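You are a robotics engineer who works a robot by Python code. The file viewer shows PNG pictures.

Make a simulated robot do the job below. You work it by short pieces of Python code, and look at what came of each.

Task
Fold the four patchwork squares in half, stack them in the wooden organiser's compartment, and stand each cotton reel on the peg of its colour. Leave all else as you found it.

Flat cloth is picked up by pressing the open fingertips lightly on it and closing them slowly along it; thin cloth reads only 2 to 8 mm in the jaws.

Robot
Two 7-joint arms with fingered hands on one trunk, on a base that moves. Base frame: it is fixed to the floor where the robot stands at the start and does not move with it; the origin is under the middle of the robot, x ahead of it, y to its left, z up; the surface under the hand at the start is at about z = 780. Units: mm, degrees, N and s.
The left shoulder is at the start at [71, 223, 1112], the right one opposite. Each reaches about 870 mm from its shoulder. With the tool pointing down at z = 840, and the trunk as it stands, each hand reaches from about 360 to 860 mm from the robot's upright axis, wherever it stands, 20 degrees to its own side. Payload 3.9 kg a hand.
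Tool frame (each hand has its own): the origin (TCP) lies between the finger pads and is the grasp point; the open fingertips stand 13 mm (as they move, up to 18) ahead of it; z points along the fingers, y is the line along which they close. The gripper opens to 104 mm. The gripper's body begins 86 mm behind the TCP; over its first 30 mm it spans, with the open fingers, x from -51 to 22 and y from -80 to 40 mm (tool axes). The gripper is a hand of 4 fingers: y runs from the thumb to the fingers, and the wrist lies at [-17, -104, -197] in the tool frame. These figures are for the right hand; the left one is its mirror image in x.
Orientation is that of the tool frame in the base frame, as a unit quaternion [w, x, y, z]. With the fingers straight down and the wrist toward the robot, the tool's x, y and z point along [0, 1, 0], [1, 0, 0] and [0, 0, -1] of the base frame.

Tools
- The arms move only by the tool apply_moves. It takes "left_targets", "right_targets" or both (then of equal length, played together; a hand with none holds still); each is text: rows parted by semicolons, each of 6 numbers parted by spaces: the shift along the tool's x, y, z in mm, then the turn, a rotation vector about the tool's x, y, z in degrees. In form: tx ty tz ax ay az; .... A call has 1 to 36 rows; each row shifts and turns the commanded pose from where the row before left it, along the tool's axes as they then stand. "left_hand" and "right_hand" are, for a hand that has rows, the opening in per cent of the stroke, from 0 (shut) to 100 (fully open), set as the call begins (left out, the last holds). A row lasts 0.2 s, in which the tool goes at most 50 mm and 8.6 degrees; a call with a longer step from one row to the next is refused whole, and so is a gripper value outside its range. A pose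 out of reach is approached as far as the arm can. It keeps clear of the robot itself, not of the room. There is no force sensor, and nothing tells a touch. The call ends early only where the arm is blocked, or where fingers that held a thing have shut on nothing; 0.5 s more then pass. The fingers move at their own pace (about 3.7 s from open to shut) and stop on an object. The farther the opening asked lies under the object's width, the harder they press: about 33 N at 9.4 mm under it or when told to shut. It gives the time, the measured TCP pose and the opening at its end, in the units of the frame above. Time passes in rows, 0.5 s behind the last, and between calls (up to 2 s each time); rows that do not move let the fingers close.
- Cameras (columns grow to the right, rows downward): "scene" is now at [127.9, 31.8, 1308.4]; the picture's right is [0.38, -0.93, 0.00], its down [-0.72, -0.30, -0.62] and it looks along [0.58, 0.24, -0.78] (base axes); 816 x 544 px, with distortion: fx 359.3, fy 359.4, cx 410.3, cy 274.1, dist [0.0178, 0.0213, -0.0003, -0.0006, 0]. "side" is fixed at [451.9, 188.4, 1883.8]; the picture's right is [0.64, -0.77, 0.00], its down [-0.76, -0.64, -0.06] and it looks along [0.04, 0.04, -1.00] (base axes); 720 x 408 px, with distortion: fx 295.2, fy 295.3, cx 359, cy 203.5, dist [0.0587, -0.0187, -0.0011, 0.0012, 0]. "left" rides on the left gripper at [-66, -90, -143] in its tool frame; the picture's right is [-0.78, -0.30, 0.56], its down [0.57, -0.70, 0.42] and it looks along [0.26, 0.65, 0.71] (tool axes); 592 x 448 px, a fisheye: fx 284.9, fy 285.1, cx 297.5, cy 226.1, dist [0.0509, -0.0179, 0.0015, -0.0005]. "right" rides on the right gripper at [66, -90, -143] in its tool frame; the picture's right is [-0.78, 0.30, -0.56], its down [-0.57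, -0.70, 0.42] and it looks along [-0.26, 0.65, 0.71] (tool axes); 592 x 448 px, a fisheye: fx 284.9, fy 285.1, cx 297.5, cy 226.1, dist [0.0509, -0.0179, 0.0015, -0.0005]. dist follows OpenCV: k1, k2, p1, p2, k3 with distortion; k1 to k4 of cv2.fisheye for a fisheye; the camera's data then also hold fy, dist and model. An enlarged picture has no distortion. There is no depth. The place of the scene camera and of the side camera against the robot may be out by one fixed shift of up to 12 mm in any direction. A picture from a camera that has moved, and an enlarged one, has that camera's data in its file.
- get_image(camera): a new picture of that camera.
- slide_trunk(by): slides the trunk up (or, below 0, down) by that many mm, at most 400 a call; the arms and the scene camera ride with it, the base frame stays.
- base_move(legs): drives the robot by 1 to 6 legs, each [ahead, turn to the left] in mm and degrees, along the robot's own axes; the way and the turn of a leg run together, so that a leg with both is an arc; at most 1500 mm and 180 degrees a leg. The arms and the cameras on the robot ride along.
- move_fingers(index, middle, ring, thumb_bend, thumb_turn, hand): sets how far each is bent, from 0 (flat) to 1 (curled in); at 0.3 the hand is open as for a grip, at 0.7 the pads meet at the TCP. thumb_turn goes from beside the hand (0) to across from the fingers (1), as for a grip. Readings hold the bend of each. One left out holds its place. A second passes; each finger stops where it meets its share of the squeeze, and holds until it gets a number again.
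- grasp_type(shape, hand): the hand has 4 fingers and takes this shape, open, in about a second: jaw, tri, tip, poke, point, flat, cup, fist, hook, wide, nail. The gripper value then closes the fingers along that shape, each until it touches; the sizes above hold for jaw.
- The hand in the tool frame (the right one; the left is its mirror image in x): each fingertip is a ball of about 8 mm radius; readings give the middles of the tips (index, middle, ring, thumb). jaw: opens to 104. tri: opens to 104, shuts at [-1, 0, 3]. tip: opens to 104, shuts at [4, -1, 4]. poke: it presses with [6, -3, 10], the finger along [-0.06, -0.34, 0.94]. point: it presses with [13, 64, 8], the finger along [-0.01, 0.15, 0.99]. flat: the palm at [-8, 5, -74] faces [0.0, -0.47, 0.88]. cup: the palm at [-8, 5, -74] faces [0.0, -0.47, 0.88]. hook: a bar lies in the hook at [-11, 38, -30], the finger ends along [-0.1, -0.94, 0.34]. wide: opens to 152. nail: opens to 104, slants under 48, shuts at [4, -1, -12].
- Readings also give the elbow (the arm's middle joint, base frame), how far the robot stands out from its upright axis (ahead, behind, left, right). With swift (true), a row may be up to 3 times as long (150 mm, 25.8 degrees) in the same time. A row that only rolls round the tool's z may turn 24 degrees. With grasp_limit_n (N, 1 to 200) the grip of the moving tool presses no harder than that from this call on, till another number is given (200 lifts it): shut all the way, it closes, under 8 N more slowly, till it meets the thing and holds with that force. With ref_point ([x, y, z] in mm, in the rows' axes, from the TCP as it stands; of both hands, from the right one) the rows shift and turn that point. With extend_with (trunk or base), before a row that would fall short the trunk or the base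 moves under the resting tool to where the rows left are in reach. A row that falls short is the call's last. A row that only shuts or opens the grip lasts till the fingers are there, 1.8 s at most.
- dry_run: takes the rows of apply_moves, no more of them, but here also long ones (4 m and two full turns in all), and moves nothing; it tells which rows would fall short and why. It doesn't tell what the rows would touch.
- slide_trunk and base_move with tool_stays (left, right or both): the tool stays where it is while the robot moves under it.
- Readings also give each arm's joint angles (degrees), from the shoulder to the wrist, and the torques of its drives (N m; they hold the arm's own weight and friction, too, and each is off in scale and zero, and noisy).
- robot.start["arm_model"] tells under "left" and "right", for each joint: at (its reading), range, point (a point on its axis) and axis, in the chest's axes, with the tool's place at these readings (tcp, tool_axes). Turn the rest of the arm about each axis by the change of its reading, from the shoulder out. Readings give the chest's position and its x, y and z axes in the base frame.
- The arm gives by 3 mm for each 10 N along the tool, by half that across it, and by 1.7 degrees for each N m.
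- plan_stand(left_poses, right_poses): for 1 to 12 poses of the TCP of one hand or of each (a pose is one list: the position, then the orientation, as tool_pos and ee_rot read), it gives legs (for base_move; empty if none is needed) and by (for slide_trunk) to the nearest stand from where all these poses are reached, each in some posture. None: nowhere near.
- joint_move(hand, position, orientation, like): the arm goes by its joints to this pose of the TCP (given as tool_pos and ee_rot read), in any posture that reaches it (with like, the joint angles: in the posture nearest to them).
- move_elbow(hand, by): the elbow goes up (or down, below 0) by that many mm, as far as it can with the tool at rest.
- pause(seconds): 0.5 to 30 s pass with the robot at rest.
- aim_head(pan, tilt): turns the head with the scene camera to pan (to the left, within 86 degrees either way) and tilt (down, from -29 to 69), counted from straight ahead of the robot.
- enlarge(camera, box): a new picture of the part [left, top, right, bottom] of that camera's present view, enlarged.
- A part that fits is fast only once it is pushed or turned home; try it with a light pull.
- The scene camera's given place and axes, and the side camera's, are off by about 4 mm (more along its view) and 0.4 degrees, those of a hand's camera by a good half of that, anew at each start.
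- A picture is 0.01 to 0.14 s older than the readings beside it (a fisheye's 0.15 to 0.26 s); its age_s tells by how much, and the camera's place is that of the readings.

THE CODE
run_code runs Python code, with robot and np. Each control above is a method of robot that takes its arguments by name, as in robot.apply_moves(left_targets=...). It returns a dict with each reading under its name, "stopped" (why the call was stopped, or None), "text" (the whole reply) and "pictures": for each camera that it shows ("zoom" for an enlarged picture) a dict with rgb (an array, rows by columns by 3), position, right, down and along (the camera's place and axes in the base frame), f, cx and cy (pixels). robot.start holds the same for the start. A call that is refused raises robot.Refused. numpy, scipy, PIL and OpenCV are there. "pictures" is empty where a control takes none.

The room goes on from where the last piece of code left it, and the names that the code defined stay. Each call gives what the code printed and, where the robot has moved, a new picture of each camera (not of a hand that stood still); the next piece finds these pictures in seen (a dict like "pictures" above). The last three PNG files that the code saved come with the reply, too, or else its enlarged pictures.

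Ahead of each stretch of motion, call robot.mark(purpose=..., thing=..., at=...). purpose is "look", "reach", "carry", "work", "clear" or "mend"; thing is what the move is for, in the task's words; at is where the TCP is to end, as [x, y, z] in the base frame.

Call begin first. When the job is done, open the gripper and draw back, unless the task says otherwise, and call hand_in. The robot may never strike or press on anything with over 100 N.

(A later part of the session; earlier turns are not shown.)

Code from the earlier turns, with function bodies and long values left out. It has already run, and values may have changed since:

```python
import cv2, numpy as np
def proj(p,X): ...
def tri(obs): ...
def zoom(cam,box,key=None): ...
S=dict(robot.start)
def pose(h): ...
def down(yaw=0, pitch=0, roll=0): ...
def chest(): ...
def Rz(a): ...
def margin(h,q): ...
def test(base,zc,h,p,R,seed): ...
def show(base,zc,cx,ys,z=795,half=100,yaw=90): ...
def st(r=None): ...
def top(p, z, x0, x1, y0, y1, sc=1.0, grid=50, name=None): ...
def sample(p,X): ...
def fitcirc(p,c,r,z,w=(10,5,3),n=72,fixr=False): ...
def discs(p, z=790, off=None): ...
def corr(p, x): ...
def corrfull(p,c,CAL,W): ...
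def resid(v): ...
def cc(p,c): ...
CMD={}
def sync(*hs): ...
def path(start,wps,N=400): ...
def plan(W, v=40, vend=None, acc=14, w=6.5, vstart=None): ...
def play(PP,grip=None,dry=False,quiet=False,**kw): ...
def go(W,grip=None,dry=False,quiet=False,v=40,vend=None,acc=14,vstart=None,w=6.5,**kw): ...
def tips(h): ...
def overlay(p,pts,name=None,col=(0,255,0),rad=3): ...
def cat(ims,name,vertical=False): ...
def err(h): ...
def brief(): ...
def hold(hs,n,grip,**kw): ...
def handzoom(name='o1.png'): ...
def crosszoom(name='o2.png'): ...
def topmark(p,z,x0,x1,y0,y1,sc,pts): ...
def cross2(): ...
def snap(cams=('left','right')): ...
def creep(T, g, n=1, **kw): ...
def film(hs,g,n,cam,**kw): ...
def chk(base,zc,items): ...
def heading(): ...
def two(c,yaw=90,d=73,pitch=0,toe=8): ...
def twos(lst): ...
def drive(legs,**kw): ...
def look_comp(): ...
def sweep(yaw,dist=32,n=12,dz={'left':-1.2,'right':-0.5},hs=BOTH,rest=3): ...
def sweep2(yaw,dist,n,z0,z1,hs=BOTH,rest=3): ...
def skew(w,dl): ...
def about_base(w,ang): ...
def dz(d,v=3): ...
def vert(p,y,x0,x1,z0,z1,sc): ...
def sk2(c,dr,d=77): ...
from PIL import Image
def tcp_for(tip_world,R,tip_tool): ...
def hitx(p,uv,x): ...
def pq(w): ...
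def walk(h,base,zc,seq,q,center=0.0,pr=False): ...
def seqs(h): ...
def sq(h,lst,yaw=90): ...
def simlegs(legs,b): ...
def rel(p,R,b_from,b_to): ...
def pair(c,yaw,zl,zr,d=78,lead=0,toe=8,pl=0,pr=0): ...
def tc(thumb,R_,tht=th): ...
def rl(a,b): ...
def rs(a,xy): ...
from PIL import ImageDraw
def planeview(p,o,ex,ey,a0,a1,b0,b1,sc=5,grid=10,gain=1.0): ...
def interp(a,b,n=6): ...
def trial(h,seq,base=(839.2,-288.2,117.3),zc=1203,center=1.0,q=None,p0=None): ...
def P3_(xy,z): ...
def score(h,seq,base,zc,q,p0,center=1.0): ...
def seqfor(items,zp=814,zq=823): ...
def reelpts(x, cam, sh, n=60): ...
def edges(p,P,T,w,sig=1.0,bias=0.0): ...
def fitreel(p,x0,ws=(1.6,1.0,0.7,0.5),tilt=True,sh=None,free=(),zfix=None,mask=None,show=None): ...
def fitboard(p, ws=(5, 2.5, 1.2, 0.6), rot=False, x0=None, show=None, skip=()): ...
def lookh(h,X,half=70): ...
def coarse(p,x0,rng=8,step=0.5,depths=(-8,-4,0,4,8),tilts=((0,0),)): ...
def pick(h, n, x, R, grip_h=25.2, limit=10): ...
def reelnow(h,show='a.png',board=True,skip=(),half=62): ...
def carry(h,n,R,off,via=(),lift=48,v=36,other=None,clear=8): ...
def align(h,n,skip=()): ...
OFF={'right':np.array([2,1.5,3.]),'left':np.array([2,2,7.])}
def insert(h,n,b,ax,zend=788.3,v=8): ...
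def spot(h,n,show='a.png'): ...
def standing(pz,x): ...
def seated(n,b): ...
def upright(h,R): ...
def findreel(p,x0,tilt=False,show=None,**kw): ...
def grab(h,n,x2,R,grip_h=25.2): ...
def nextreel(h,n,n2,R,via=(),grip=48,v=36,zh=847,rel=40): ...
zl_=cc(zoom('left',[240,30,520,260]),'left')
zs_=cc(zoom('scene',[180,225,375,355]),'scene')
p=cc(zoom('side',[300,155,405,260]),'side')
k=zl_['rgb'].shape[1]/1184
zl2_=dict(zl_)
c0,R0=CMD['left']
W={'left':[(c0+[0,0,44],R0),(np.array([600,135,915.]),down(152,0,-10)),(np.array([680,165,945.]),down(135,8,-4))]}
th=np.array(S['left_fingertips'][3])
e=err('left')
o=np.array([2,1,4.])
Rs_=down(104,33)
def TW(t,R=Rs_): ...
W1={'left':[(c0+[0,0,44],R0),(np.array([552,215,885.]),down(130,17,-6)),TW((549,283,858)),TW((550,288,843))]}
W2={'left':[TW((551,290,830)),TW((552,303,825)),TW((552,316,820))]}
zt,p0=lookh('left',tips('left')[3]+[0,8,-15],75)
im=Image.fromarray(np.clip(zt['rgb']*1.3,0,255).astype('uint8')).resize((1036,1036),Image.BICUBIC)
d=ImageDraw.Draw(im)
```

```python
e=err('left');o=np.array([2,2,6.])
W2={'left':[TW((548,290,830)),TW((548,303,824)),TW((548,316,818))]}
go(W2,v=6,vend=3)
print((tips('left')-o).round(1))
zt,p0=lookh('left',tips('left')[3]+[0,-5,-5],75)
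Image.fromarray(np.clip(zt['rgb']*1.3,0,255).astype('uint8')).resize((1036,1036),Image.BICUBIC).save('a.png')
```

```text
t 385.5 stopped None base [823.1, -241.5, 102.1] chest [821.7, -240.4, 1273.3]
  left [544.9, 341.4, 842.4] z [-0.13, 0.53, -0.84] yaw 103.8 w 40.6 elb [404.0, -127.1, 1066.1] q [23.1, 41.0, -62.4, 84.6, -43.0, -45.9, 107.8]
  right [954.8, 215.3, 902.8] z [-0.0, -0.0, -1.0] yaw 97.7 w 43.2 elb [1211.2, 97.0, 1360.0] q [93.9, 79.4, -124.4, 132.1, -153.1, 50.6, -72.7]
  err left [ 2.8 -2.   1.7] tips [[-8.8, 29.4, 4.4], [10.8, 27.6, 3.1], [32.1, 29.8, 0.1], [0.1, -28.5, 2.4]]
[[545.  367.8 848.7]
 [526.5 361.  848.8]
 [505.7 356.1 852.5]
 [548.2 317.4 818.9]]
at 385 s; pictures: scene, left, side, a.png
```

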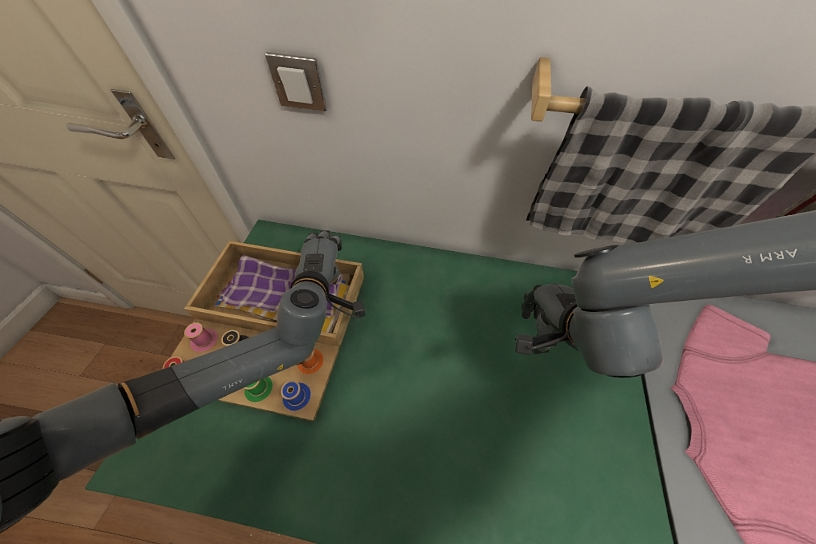

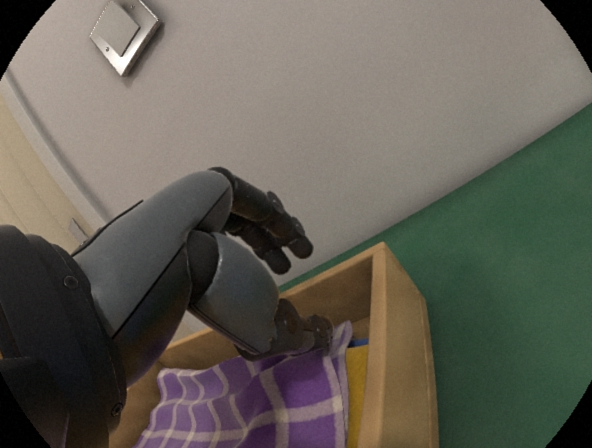

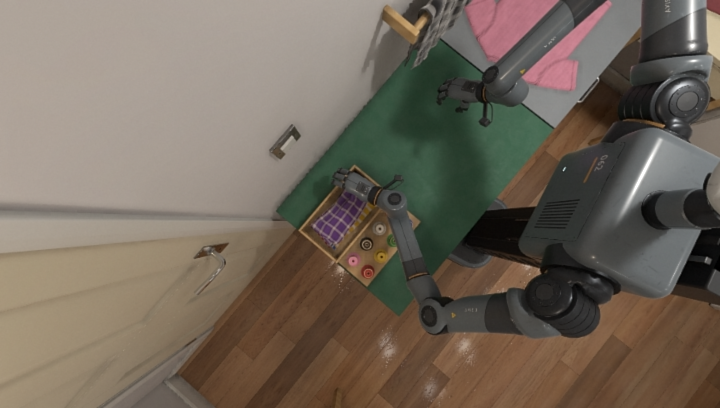

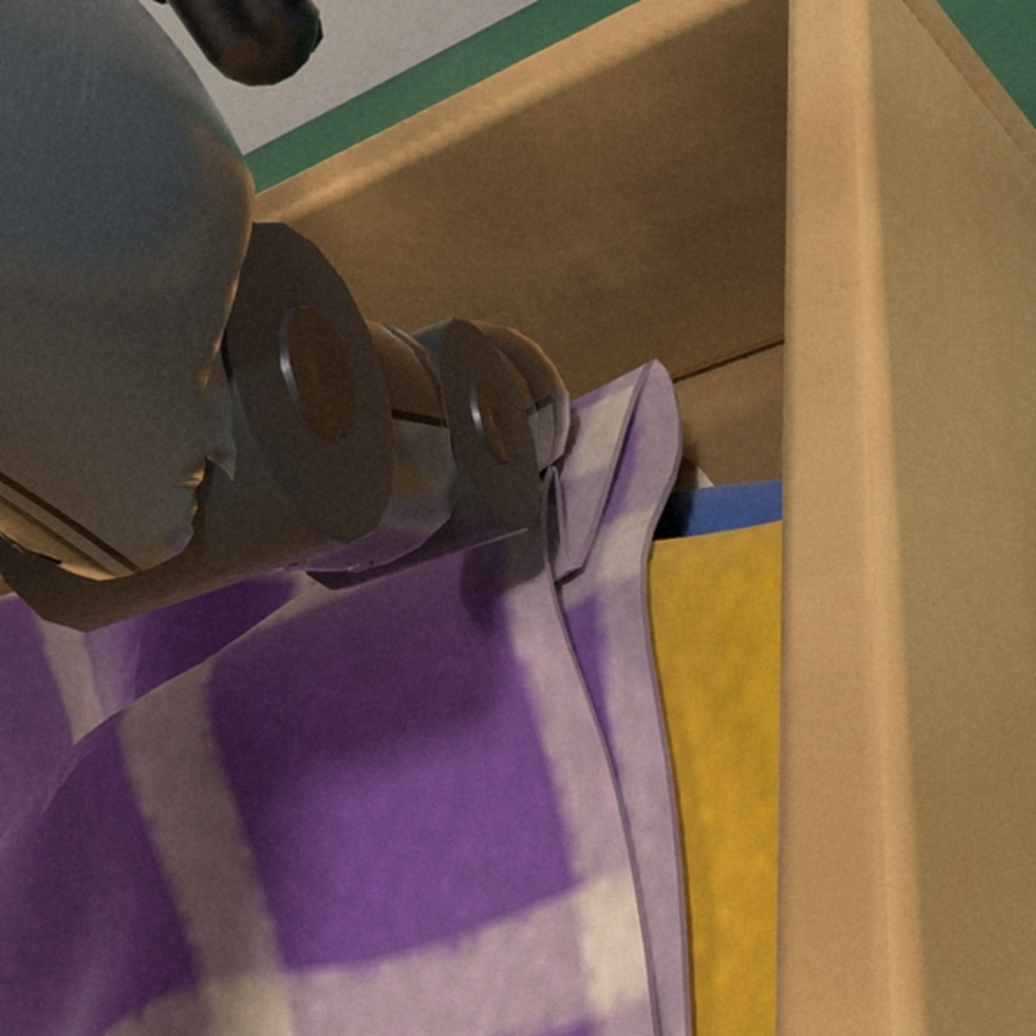

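```python
robot.mark(purpose='clear',thing='purple patchwork square',at=[548,335,890])
c0,R0=CMD['left']
go({'left':[(c0+[0,0,20],R0),(c0+[0,-12,45],R0)]},v=12,vend=5)
zt,p0=lookh('left',np.array([555,285,818.]),75)
Image.fromarray(np.clip(zt['rgb']*1.3,0,255).astype('uint8')).resize((1036,1036),Image.BICUBIC).save('a.png')
zs_=cc(zoom('scene',[180,225,375,355]),'scene');Image.fromarray(np.clip(zs_['rgb']*1.3,0,255).astype('uint8')).resize((1224,816),Image.BICUBIC).save('b.png')
```

```text
t 386.9 stopped None base [823.1, -241.5, 102.1] chest [821.7, -240.7, 1273.4]
  left [543.9, 328.7, 888.1] z [-0.13, 0.53, -0.84] yaw 103.9 w 40.6 elb [382.8, -138.1, 1082.2] q [22.6, 46.5, -61.2, 96.1, -36.4, -50.2, 101.2]
  right [954.8, 215.1, 902.9] z [-0.0, -0.0, -1.0] yaw 97.7 w 43.2 elb [1210.9, 97.0, 1361.1] q [93.8, 79.3, -124.4, 132.1, -153.1, 50.6, -72.7]
  err left [ 1.8 -2.7  2.4] tips [[-8.8, 29.4, 4.4], [10.8, 27.6, 3.1], [32.1, 29.8, 0.1], [0.1, -28.5, 2.4]]
at 387 s; pictures: scene, left, side, a.png, b.png
```

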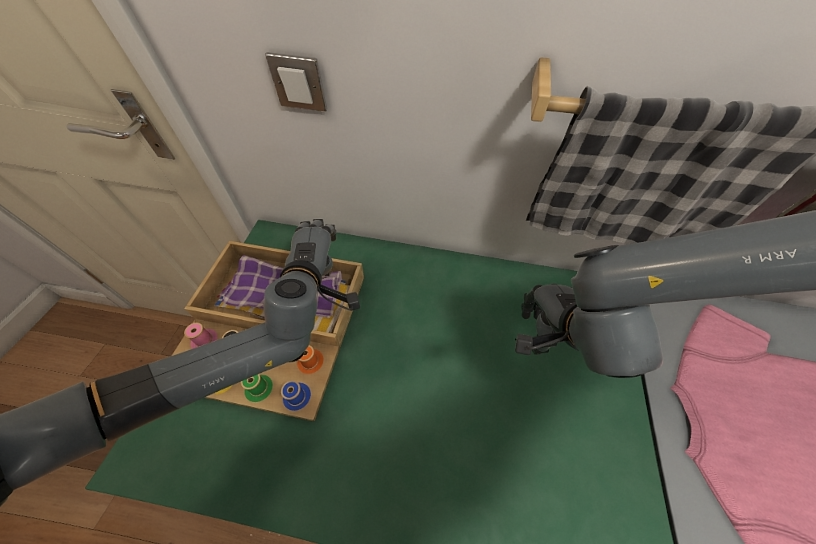

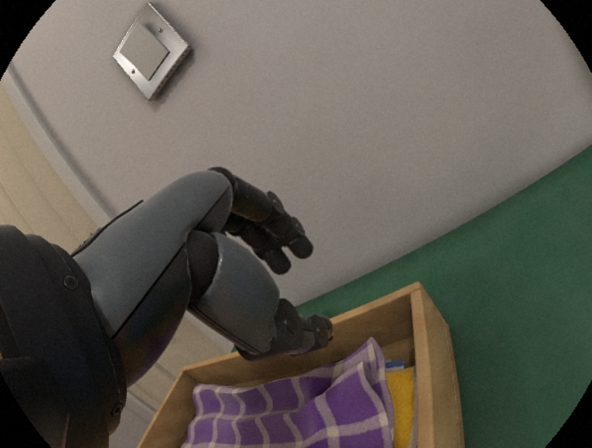

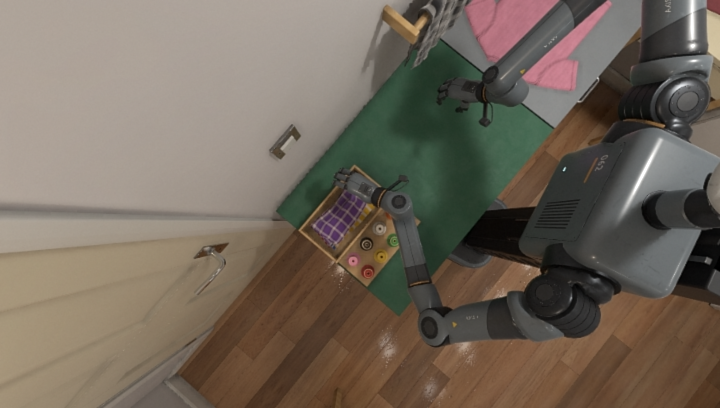

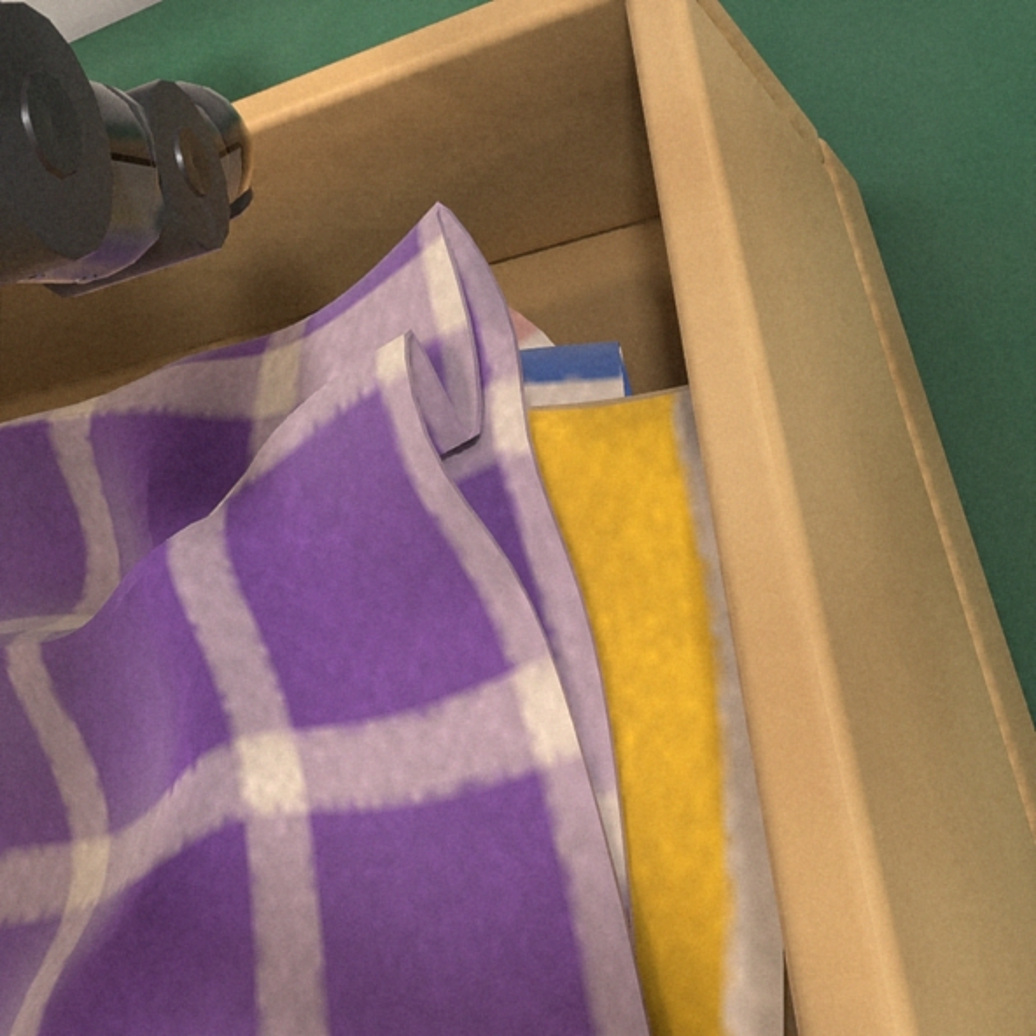

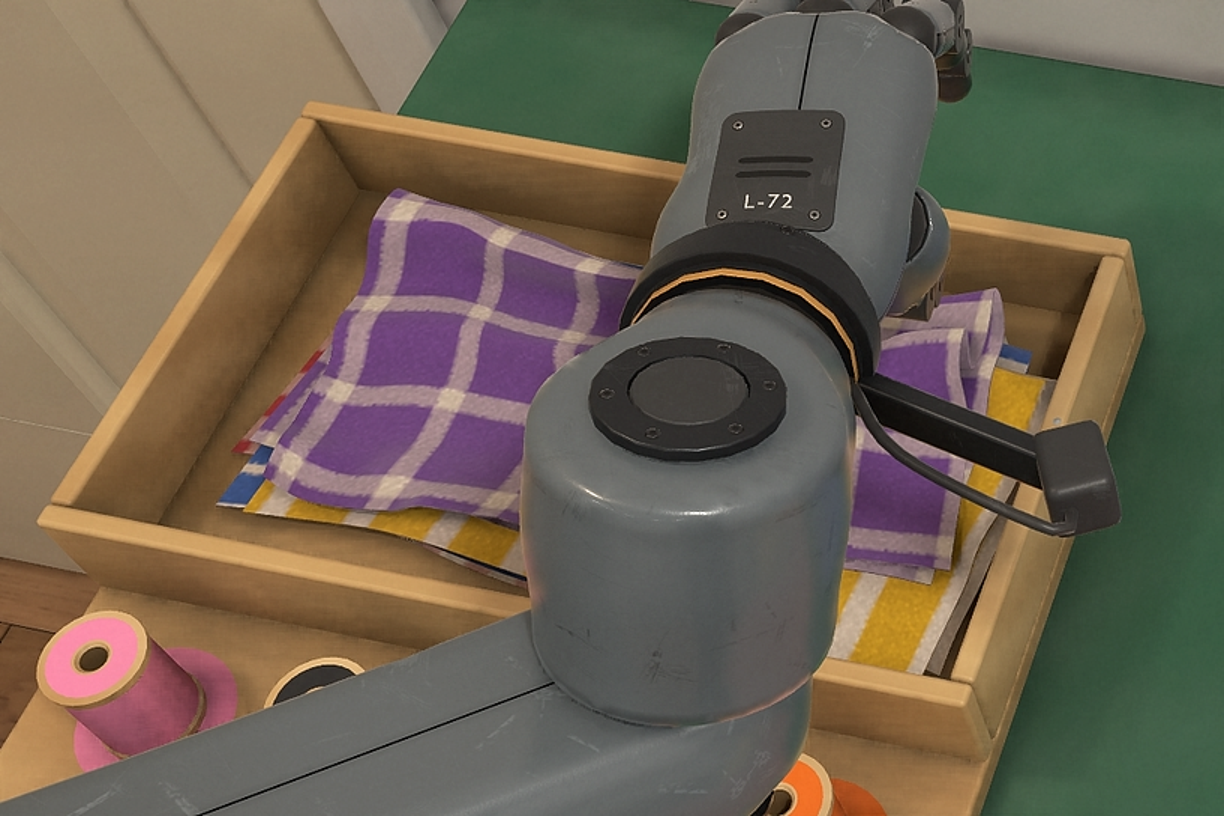

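```python
ka=zt['rgb'].shape[1]/1036;k2=zs_['rgb'].shape[1]/1224
q_,xb,info=fitboard(zs_,x0=[0,0,0],skip=('orange','blue','green','white','red','yellow'));print(xb.round(1),info)
zt2=dict(zt);zt2['position']=np.array(zt['position'])-o
# check the offsets on the compartment's far right top corner (inner)
for n,a,b_ in [('wall corner',(628,5),(1103,257)),('crease end',(440,203),(994,291)),('hump end',(410,333),(962,329)),('valley',(478,435),(975,375)),('blue corner',(618,345),(1030,349))]:
    X,r=tri([(zt2,np.array(a)*ka),(zs_,np.array(b_)*k2)]);print(n,X.round(0),r.round(1))
p=cc(zoom('side',[325,160,405,240]),'side')
im1=top(p,815,470,620,160,360,5,grid=10,name='c.png')
```

```text
[-0.5  2.  -1.4  0.   0.   0. ] {'pink': 47}
wall corner [596. 329. 835.] [1.9 1.9]
crease end [565. 310. 833.] [0.2 0.2]
hump end [558. 296. 828.] [0.8 0.8]
valley [570. 277. 834.] [1.8 1.8]
blue corner [576. 302. 811.] [0.3 0.3]
at 387 s; pictures: c.png
```

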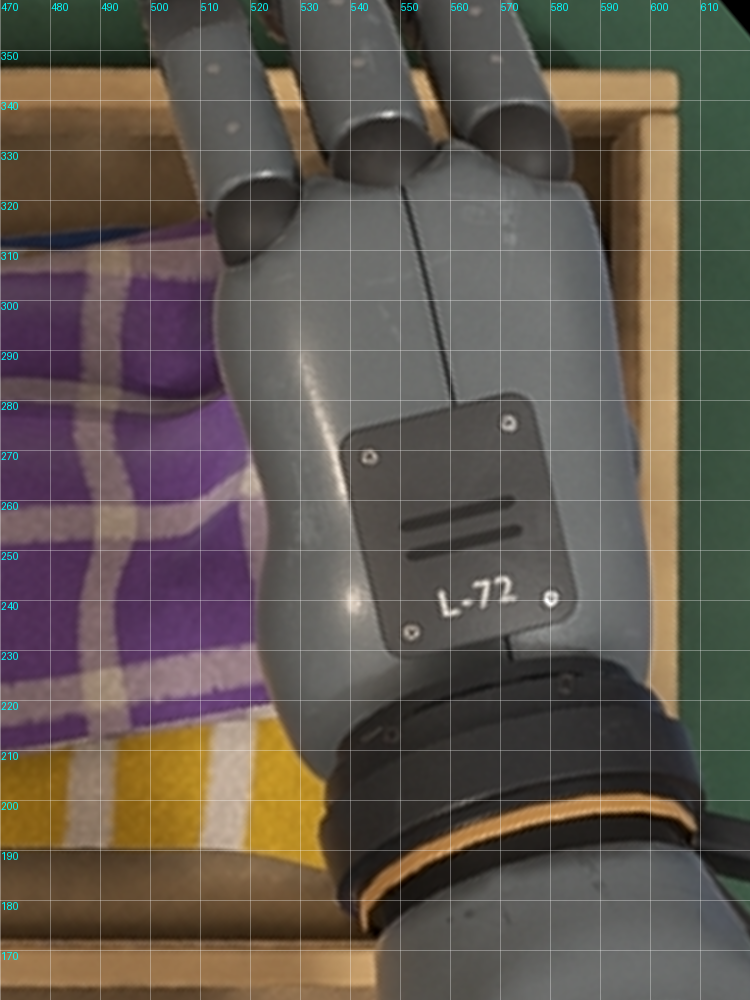

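```python
robot.mark(purpose='work',thing='purple patchwork square',at=[540,264,830])
e=err('left')
go({'left':[TW((545,268,845)),TW((545,258,822)),TW((545,257,806))]},v=14,vend=3)
print((tips('left')-o).round(1))
zt,p0=lookh('left',tips('left')[3]+[8,8,-5],85)
Image.fromarray(np.clip(zt['rgb']*1.3,0,255).astype('uint8')).resize((1036,1036),Image.BICUBIC).save('a.png')
```

```text
t 388.8 stopped None base [823.1, -241.5, 102.1] chest [821.9, -240.8, 1272.5]
  left [543.1, 282.5, 830.8] z [-0.13, 0.53, -0.84] yaw 103.8 w 40.3 elb [387.9, -168.9, 1068.1] q [15.8, 46.3, -62.8, 92.6, -48.5, -48.9, 111.1]
  right [954.9, 215.0, 903.0] z [-0.0, -0.0, -1.0] yaw 97.7 w 43.2 elb [1211.0, 97.1, 1360.2] q [94.0, 79.5, -124.5, 132.2, -153.0, 50.5, -72.8]
  err left [ 2.8 -2.5  2.6] tips [[-8.8, 29.4, 4.4], [10.8, 27.6, 3.1], [32.1, 29.8, 0.1], [-0.3, -28.5, 3.3]]
[[543.2 308.9 837.1]
 [524.7 302.1 837.2]
 [503.9 297.2 840.9]
 [546.7 259.1 806.5]]
at 389 s; pictures: scene, left, side, a.png
```

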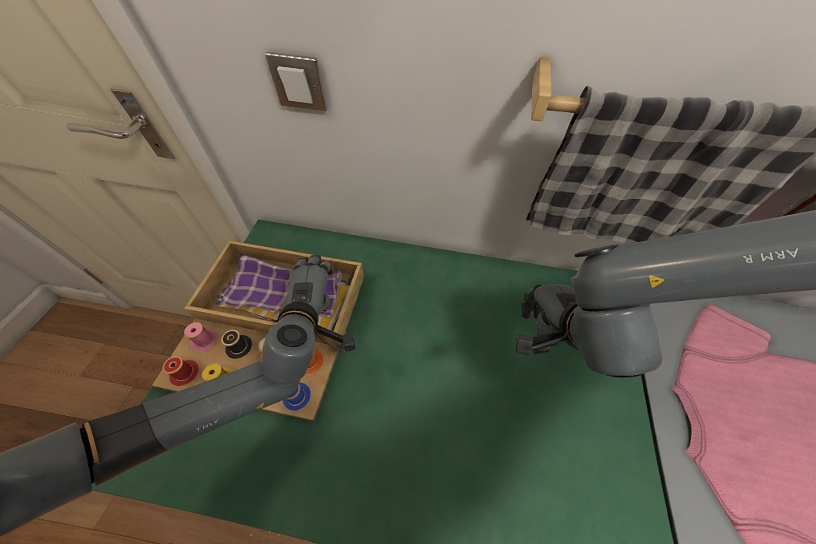

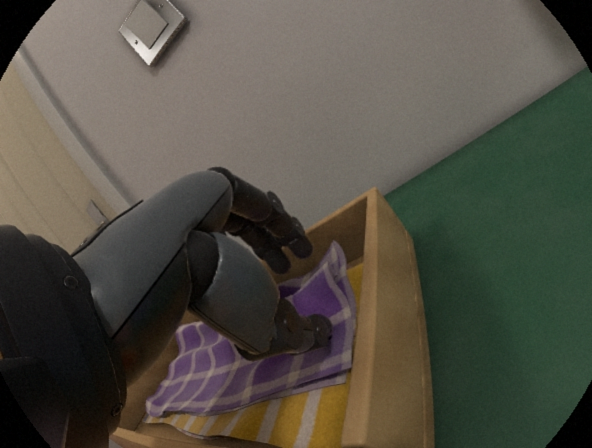

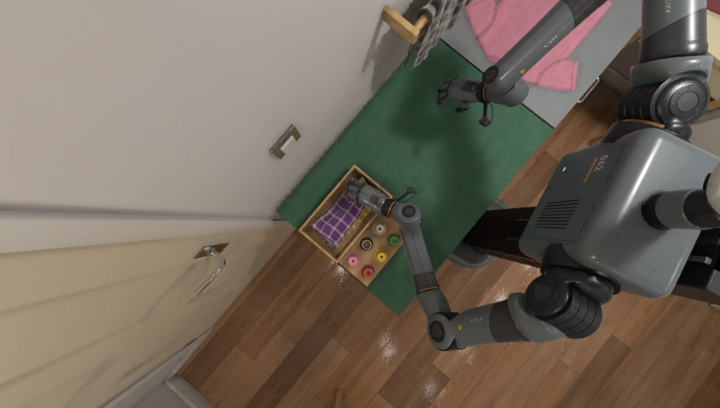

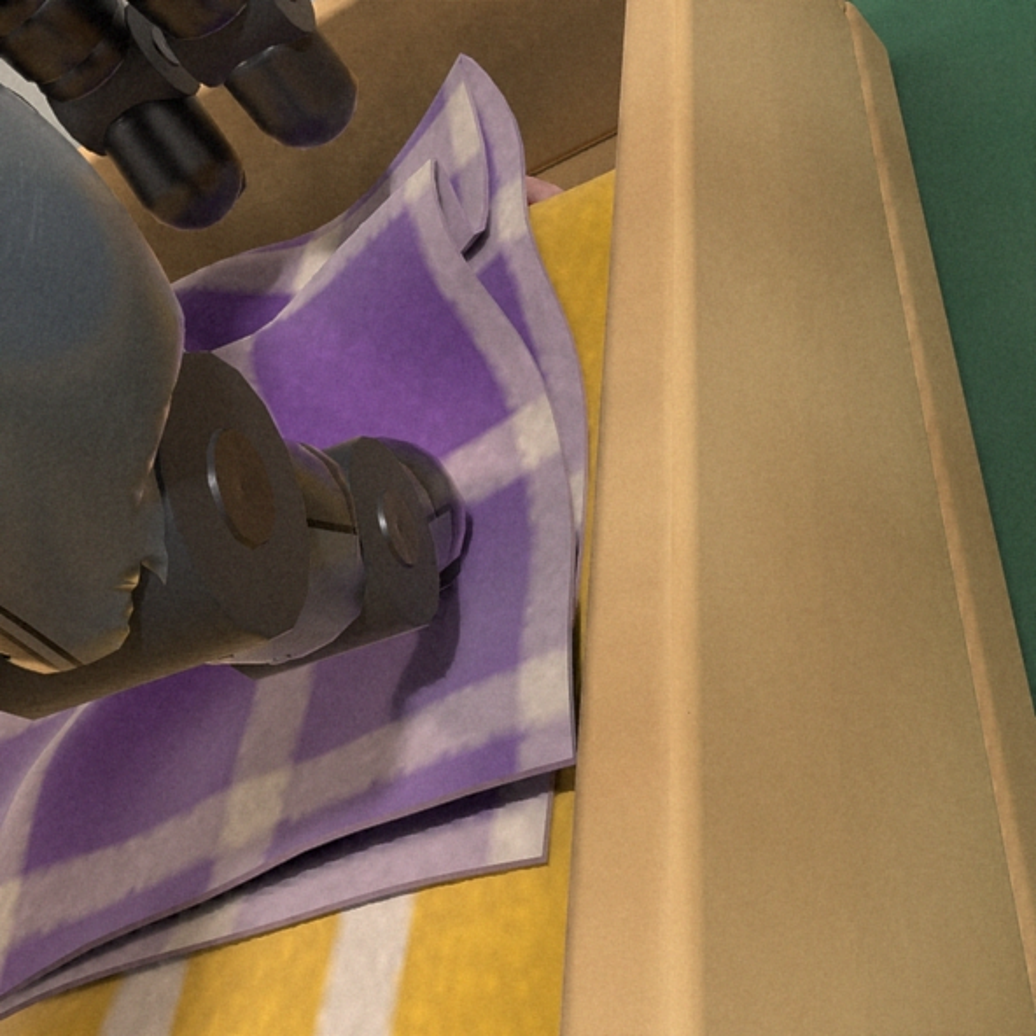

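```python
go({'left':[TW((544,248,805)),TW((543,238,804.5))]},v=5,vend=3)
print((tips('left')-o).round(1))
zt,p0=lookh('left',tips('left')[3]+[8,18,-5],90)
Image.fromarray(np.clip(zt['rgb']*1.3,0,255).astype('uint8')).resize((1036,1036),Image.BICUBIC).save('a.png')
```

```text
t 390.1 stopped None base [823.1, -241.5, 102.1] chest [822.0, -240.9, 1273.2]
  left [541.3, 263.9, 830.1] z [-0.13, 0.53, -0.84] yaw 103.9 w 40.0 elb [380.9, -181.1, 1072.9] q [14.0, 48.6, -63.5, 95.3, -50.0, -49.9, 112.6]
  right [955.0, 215.0, 902.9] z [-0.0, -0.0, -1.0] yaw 97.7 w 43.2 elb [1211.0, 97.1, 1360.2] q [93.8, 79.4, -124.4, 132.1, -153.1, 50.6, -72.7]
  err left [ 3.  -2.1  3.4] tips [[-8.8, 29.4, 4.4], [10.8, 27.6, 3.1], [32.1, 29.8, 0.1], [-0.3, -28.5, 3.3]]
[[541.4 290.3 836.4]
 [522.9 283.5 836.5]
 [502.1 278.6 840.1]
 [544.9 240.5 805.8]]
at 390 s; pictures: scene, left, side, a.png
```

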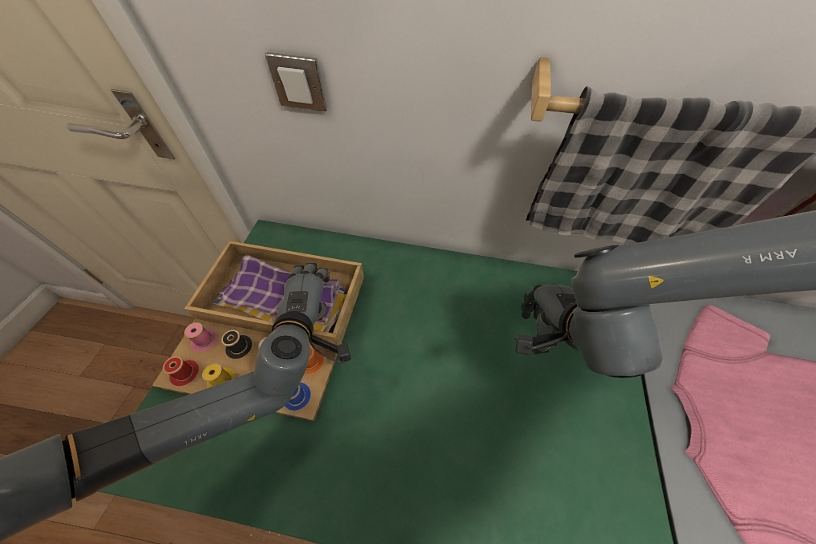

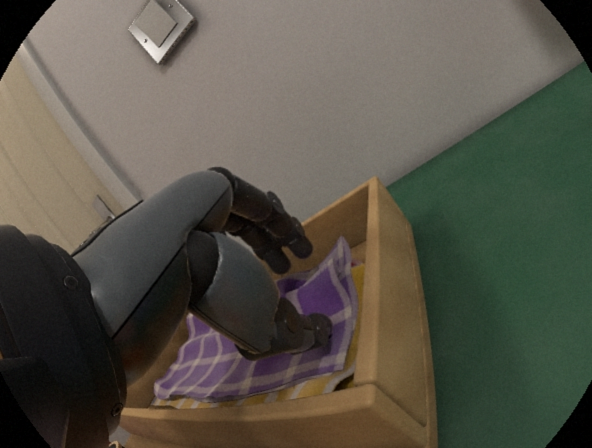

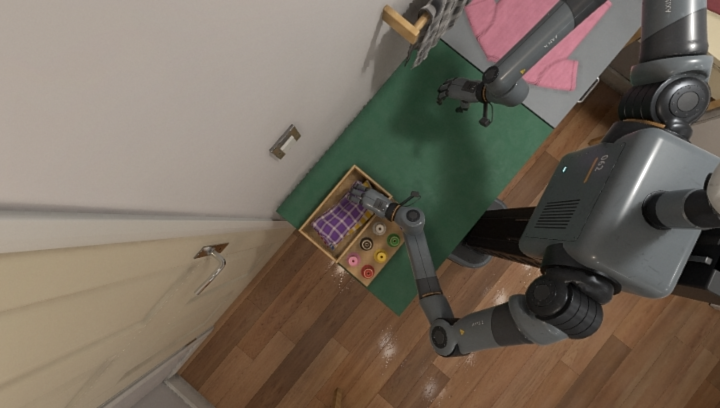

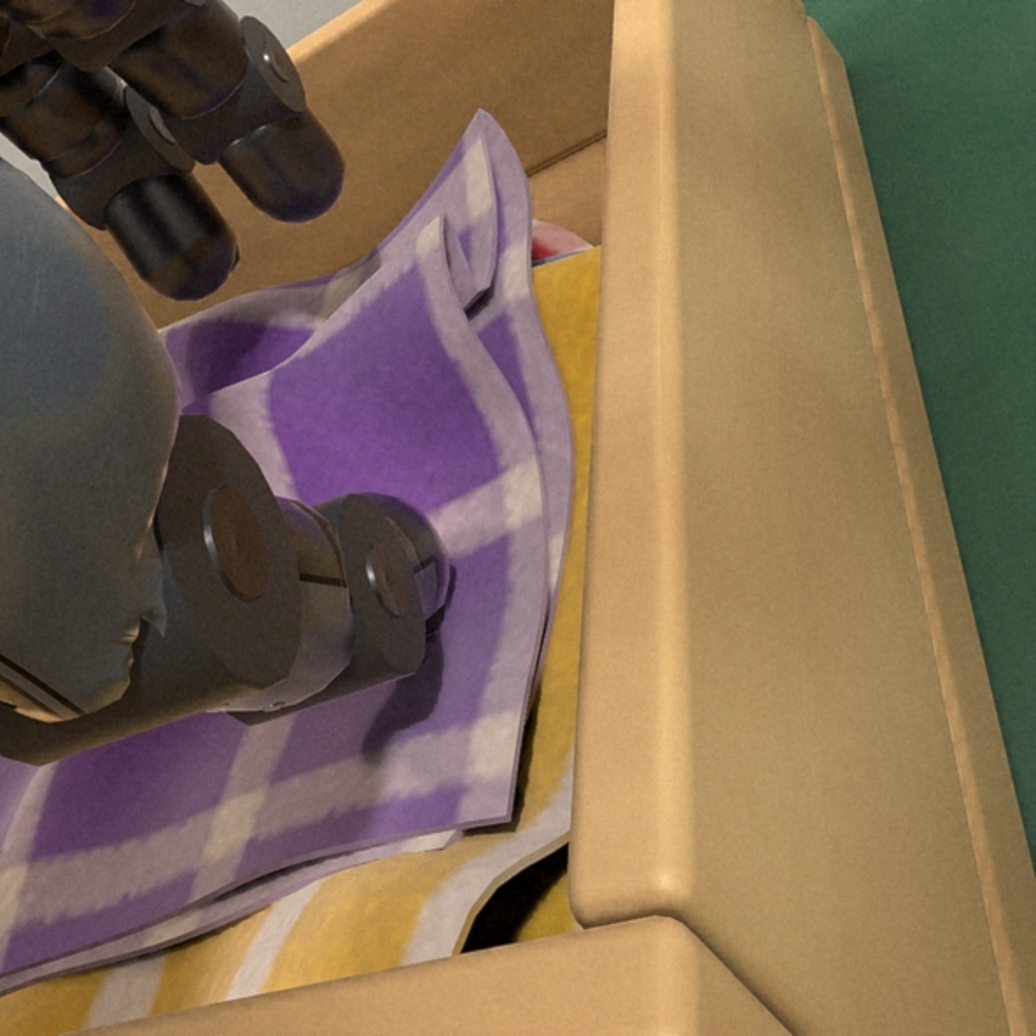

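```python
zs_=cc(zoom('scene',[180,225,375,355]),'scene');Image.fromarray(np.clip(zs_['rgb']*1.3,0,255).astype('uint8')).resize((1224,816),Image.BICUBIC).save('b.png')
p=cc(zoom('side',[300,155,405,260]),'side')
im1=top(p,808,290,620,150,360,3.6,name='c.png')
zr_=cc(zoom('right',[0,0,130,120]),'right');Image.fromarray(np.clip(zr_['rgb']*1.5,0,255).astype('uint8')).save('a.png')
```

```text
at 390 s; pictures: b.png, c.png, a.png
```

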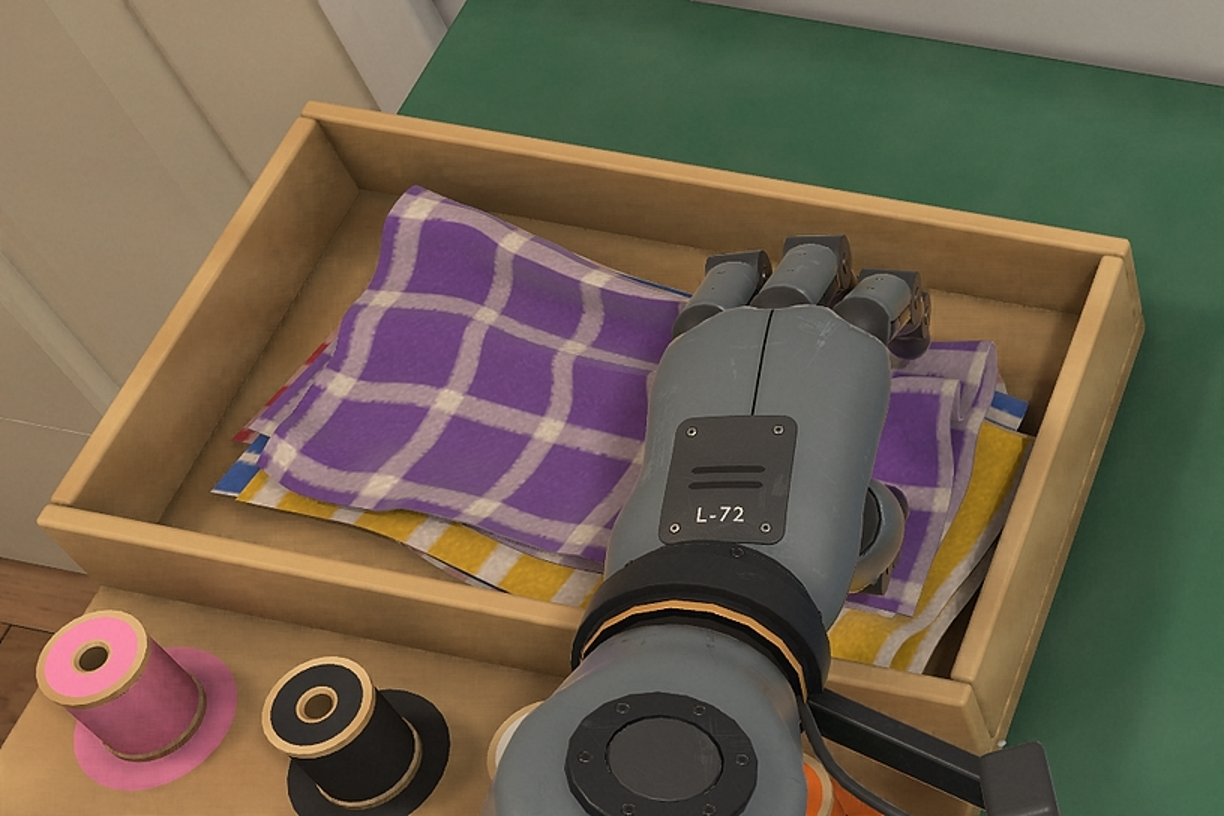

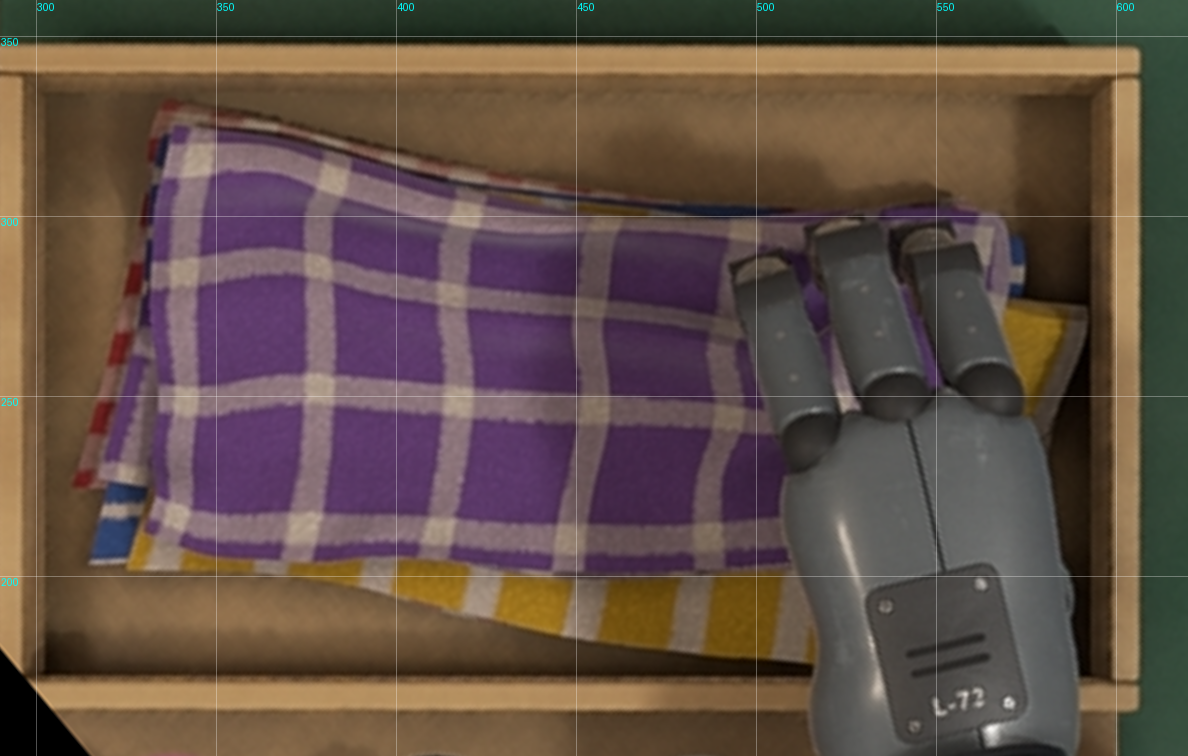

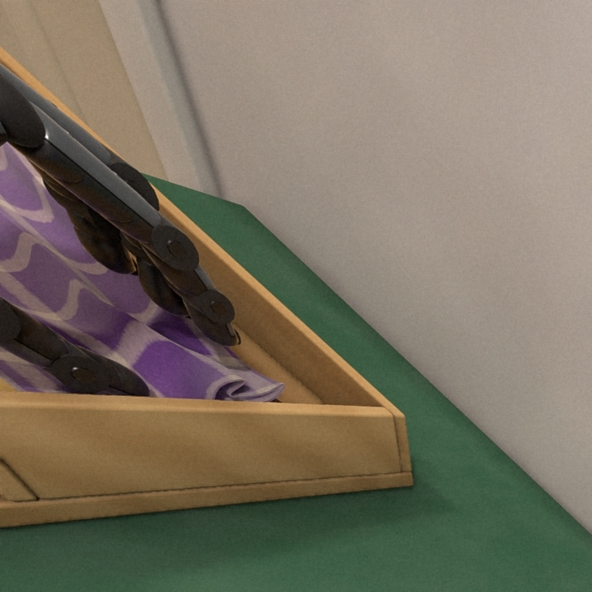

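```python
robot.mark(purpose='mend',thing='stack of patchwork squares',at=[542,287,829])
go({'left':[TW((544,249,804.3)),TW((545,260,804.8))]},v=5,vend=3)
zs_=cc(zoom('scene',[180,225,375,355]),'scene');Image.fromarray(np.clip(zs_['rgb']*1.3,0,255).astype('uint8')).resize((1224,816),Image.BICUBIC).save('b.png')
p=cc(zoom('side',[300,155,405,260]),'side')
im1=top(p,808,290,620,150,360,3.6,name='c.png')
zt,p0=lookh('left',tips('left')[3]+[8,0,-5],110)
Image.fromarray(np.clip(zt['rgb']*1.3,0,255).astype('uint8')).resize((888,888),Image.BICUBIC).save('a.png')
```

```text
t 391.6 stopped None base [823.1, -241.5, 102.1] chest [822.3, -241.6, 1273.1]
  left [543.7, 284.0, 831.5] z [-0.13, 0.52, -0.84] yaw 104.0 w 41.3 elb [388.0, -167.0, 1068.1] q [16.3, 46.2, -63.0, 92.5, -47.7, -48.8, 110.7]
  right [955.0, 214.6, 903.2] z [-0.0, -0.0, -1.0] yaw 97.7 w 43.2 elb [1211.0, 97.1, 1360.2] q [93.9, 79.4, -124.4, 132.1, -153.1, 50.6, -72.7]
  err left [ 3.4 -4.   4.5] tips [[-8.8, 29.4, 4.4], [10.8, 27.6, 3.1], [32.1, 29.8, 0.1], [1.2, -30.5, 2.7]]
at 392 s; pictures: scene, left, side, b.png, c.png, a.png
```

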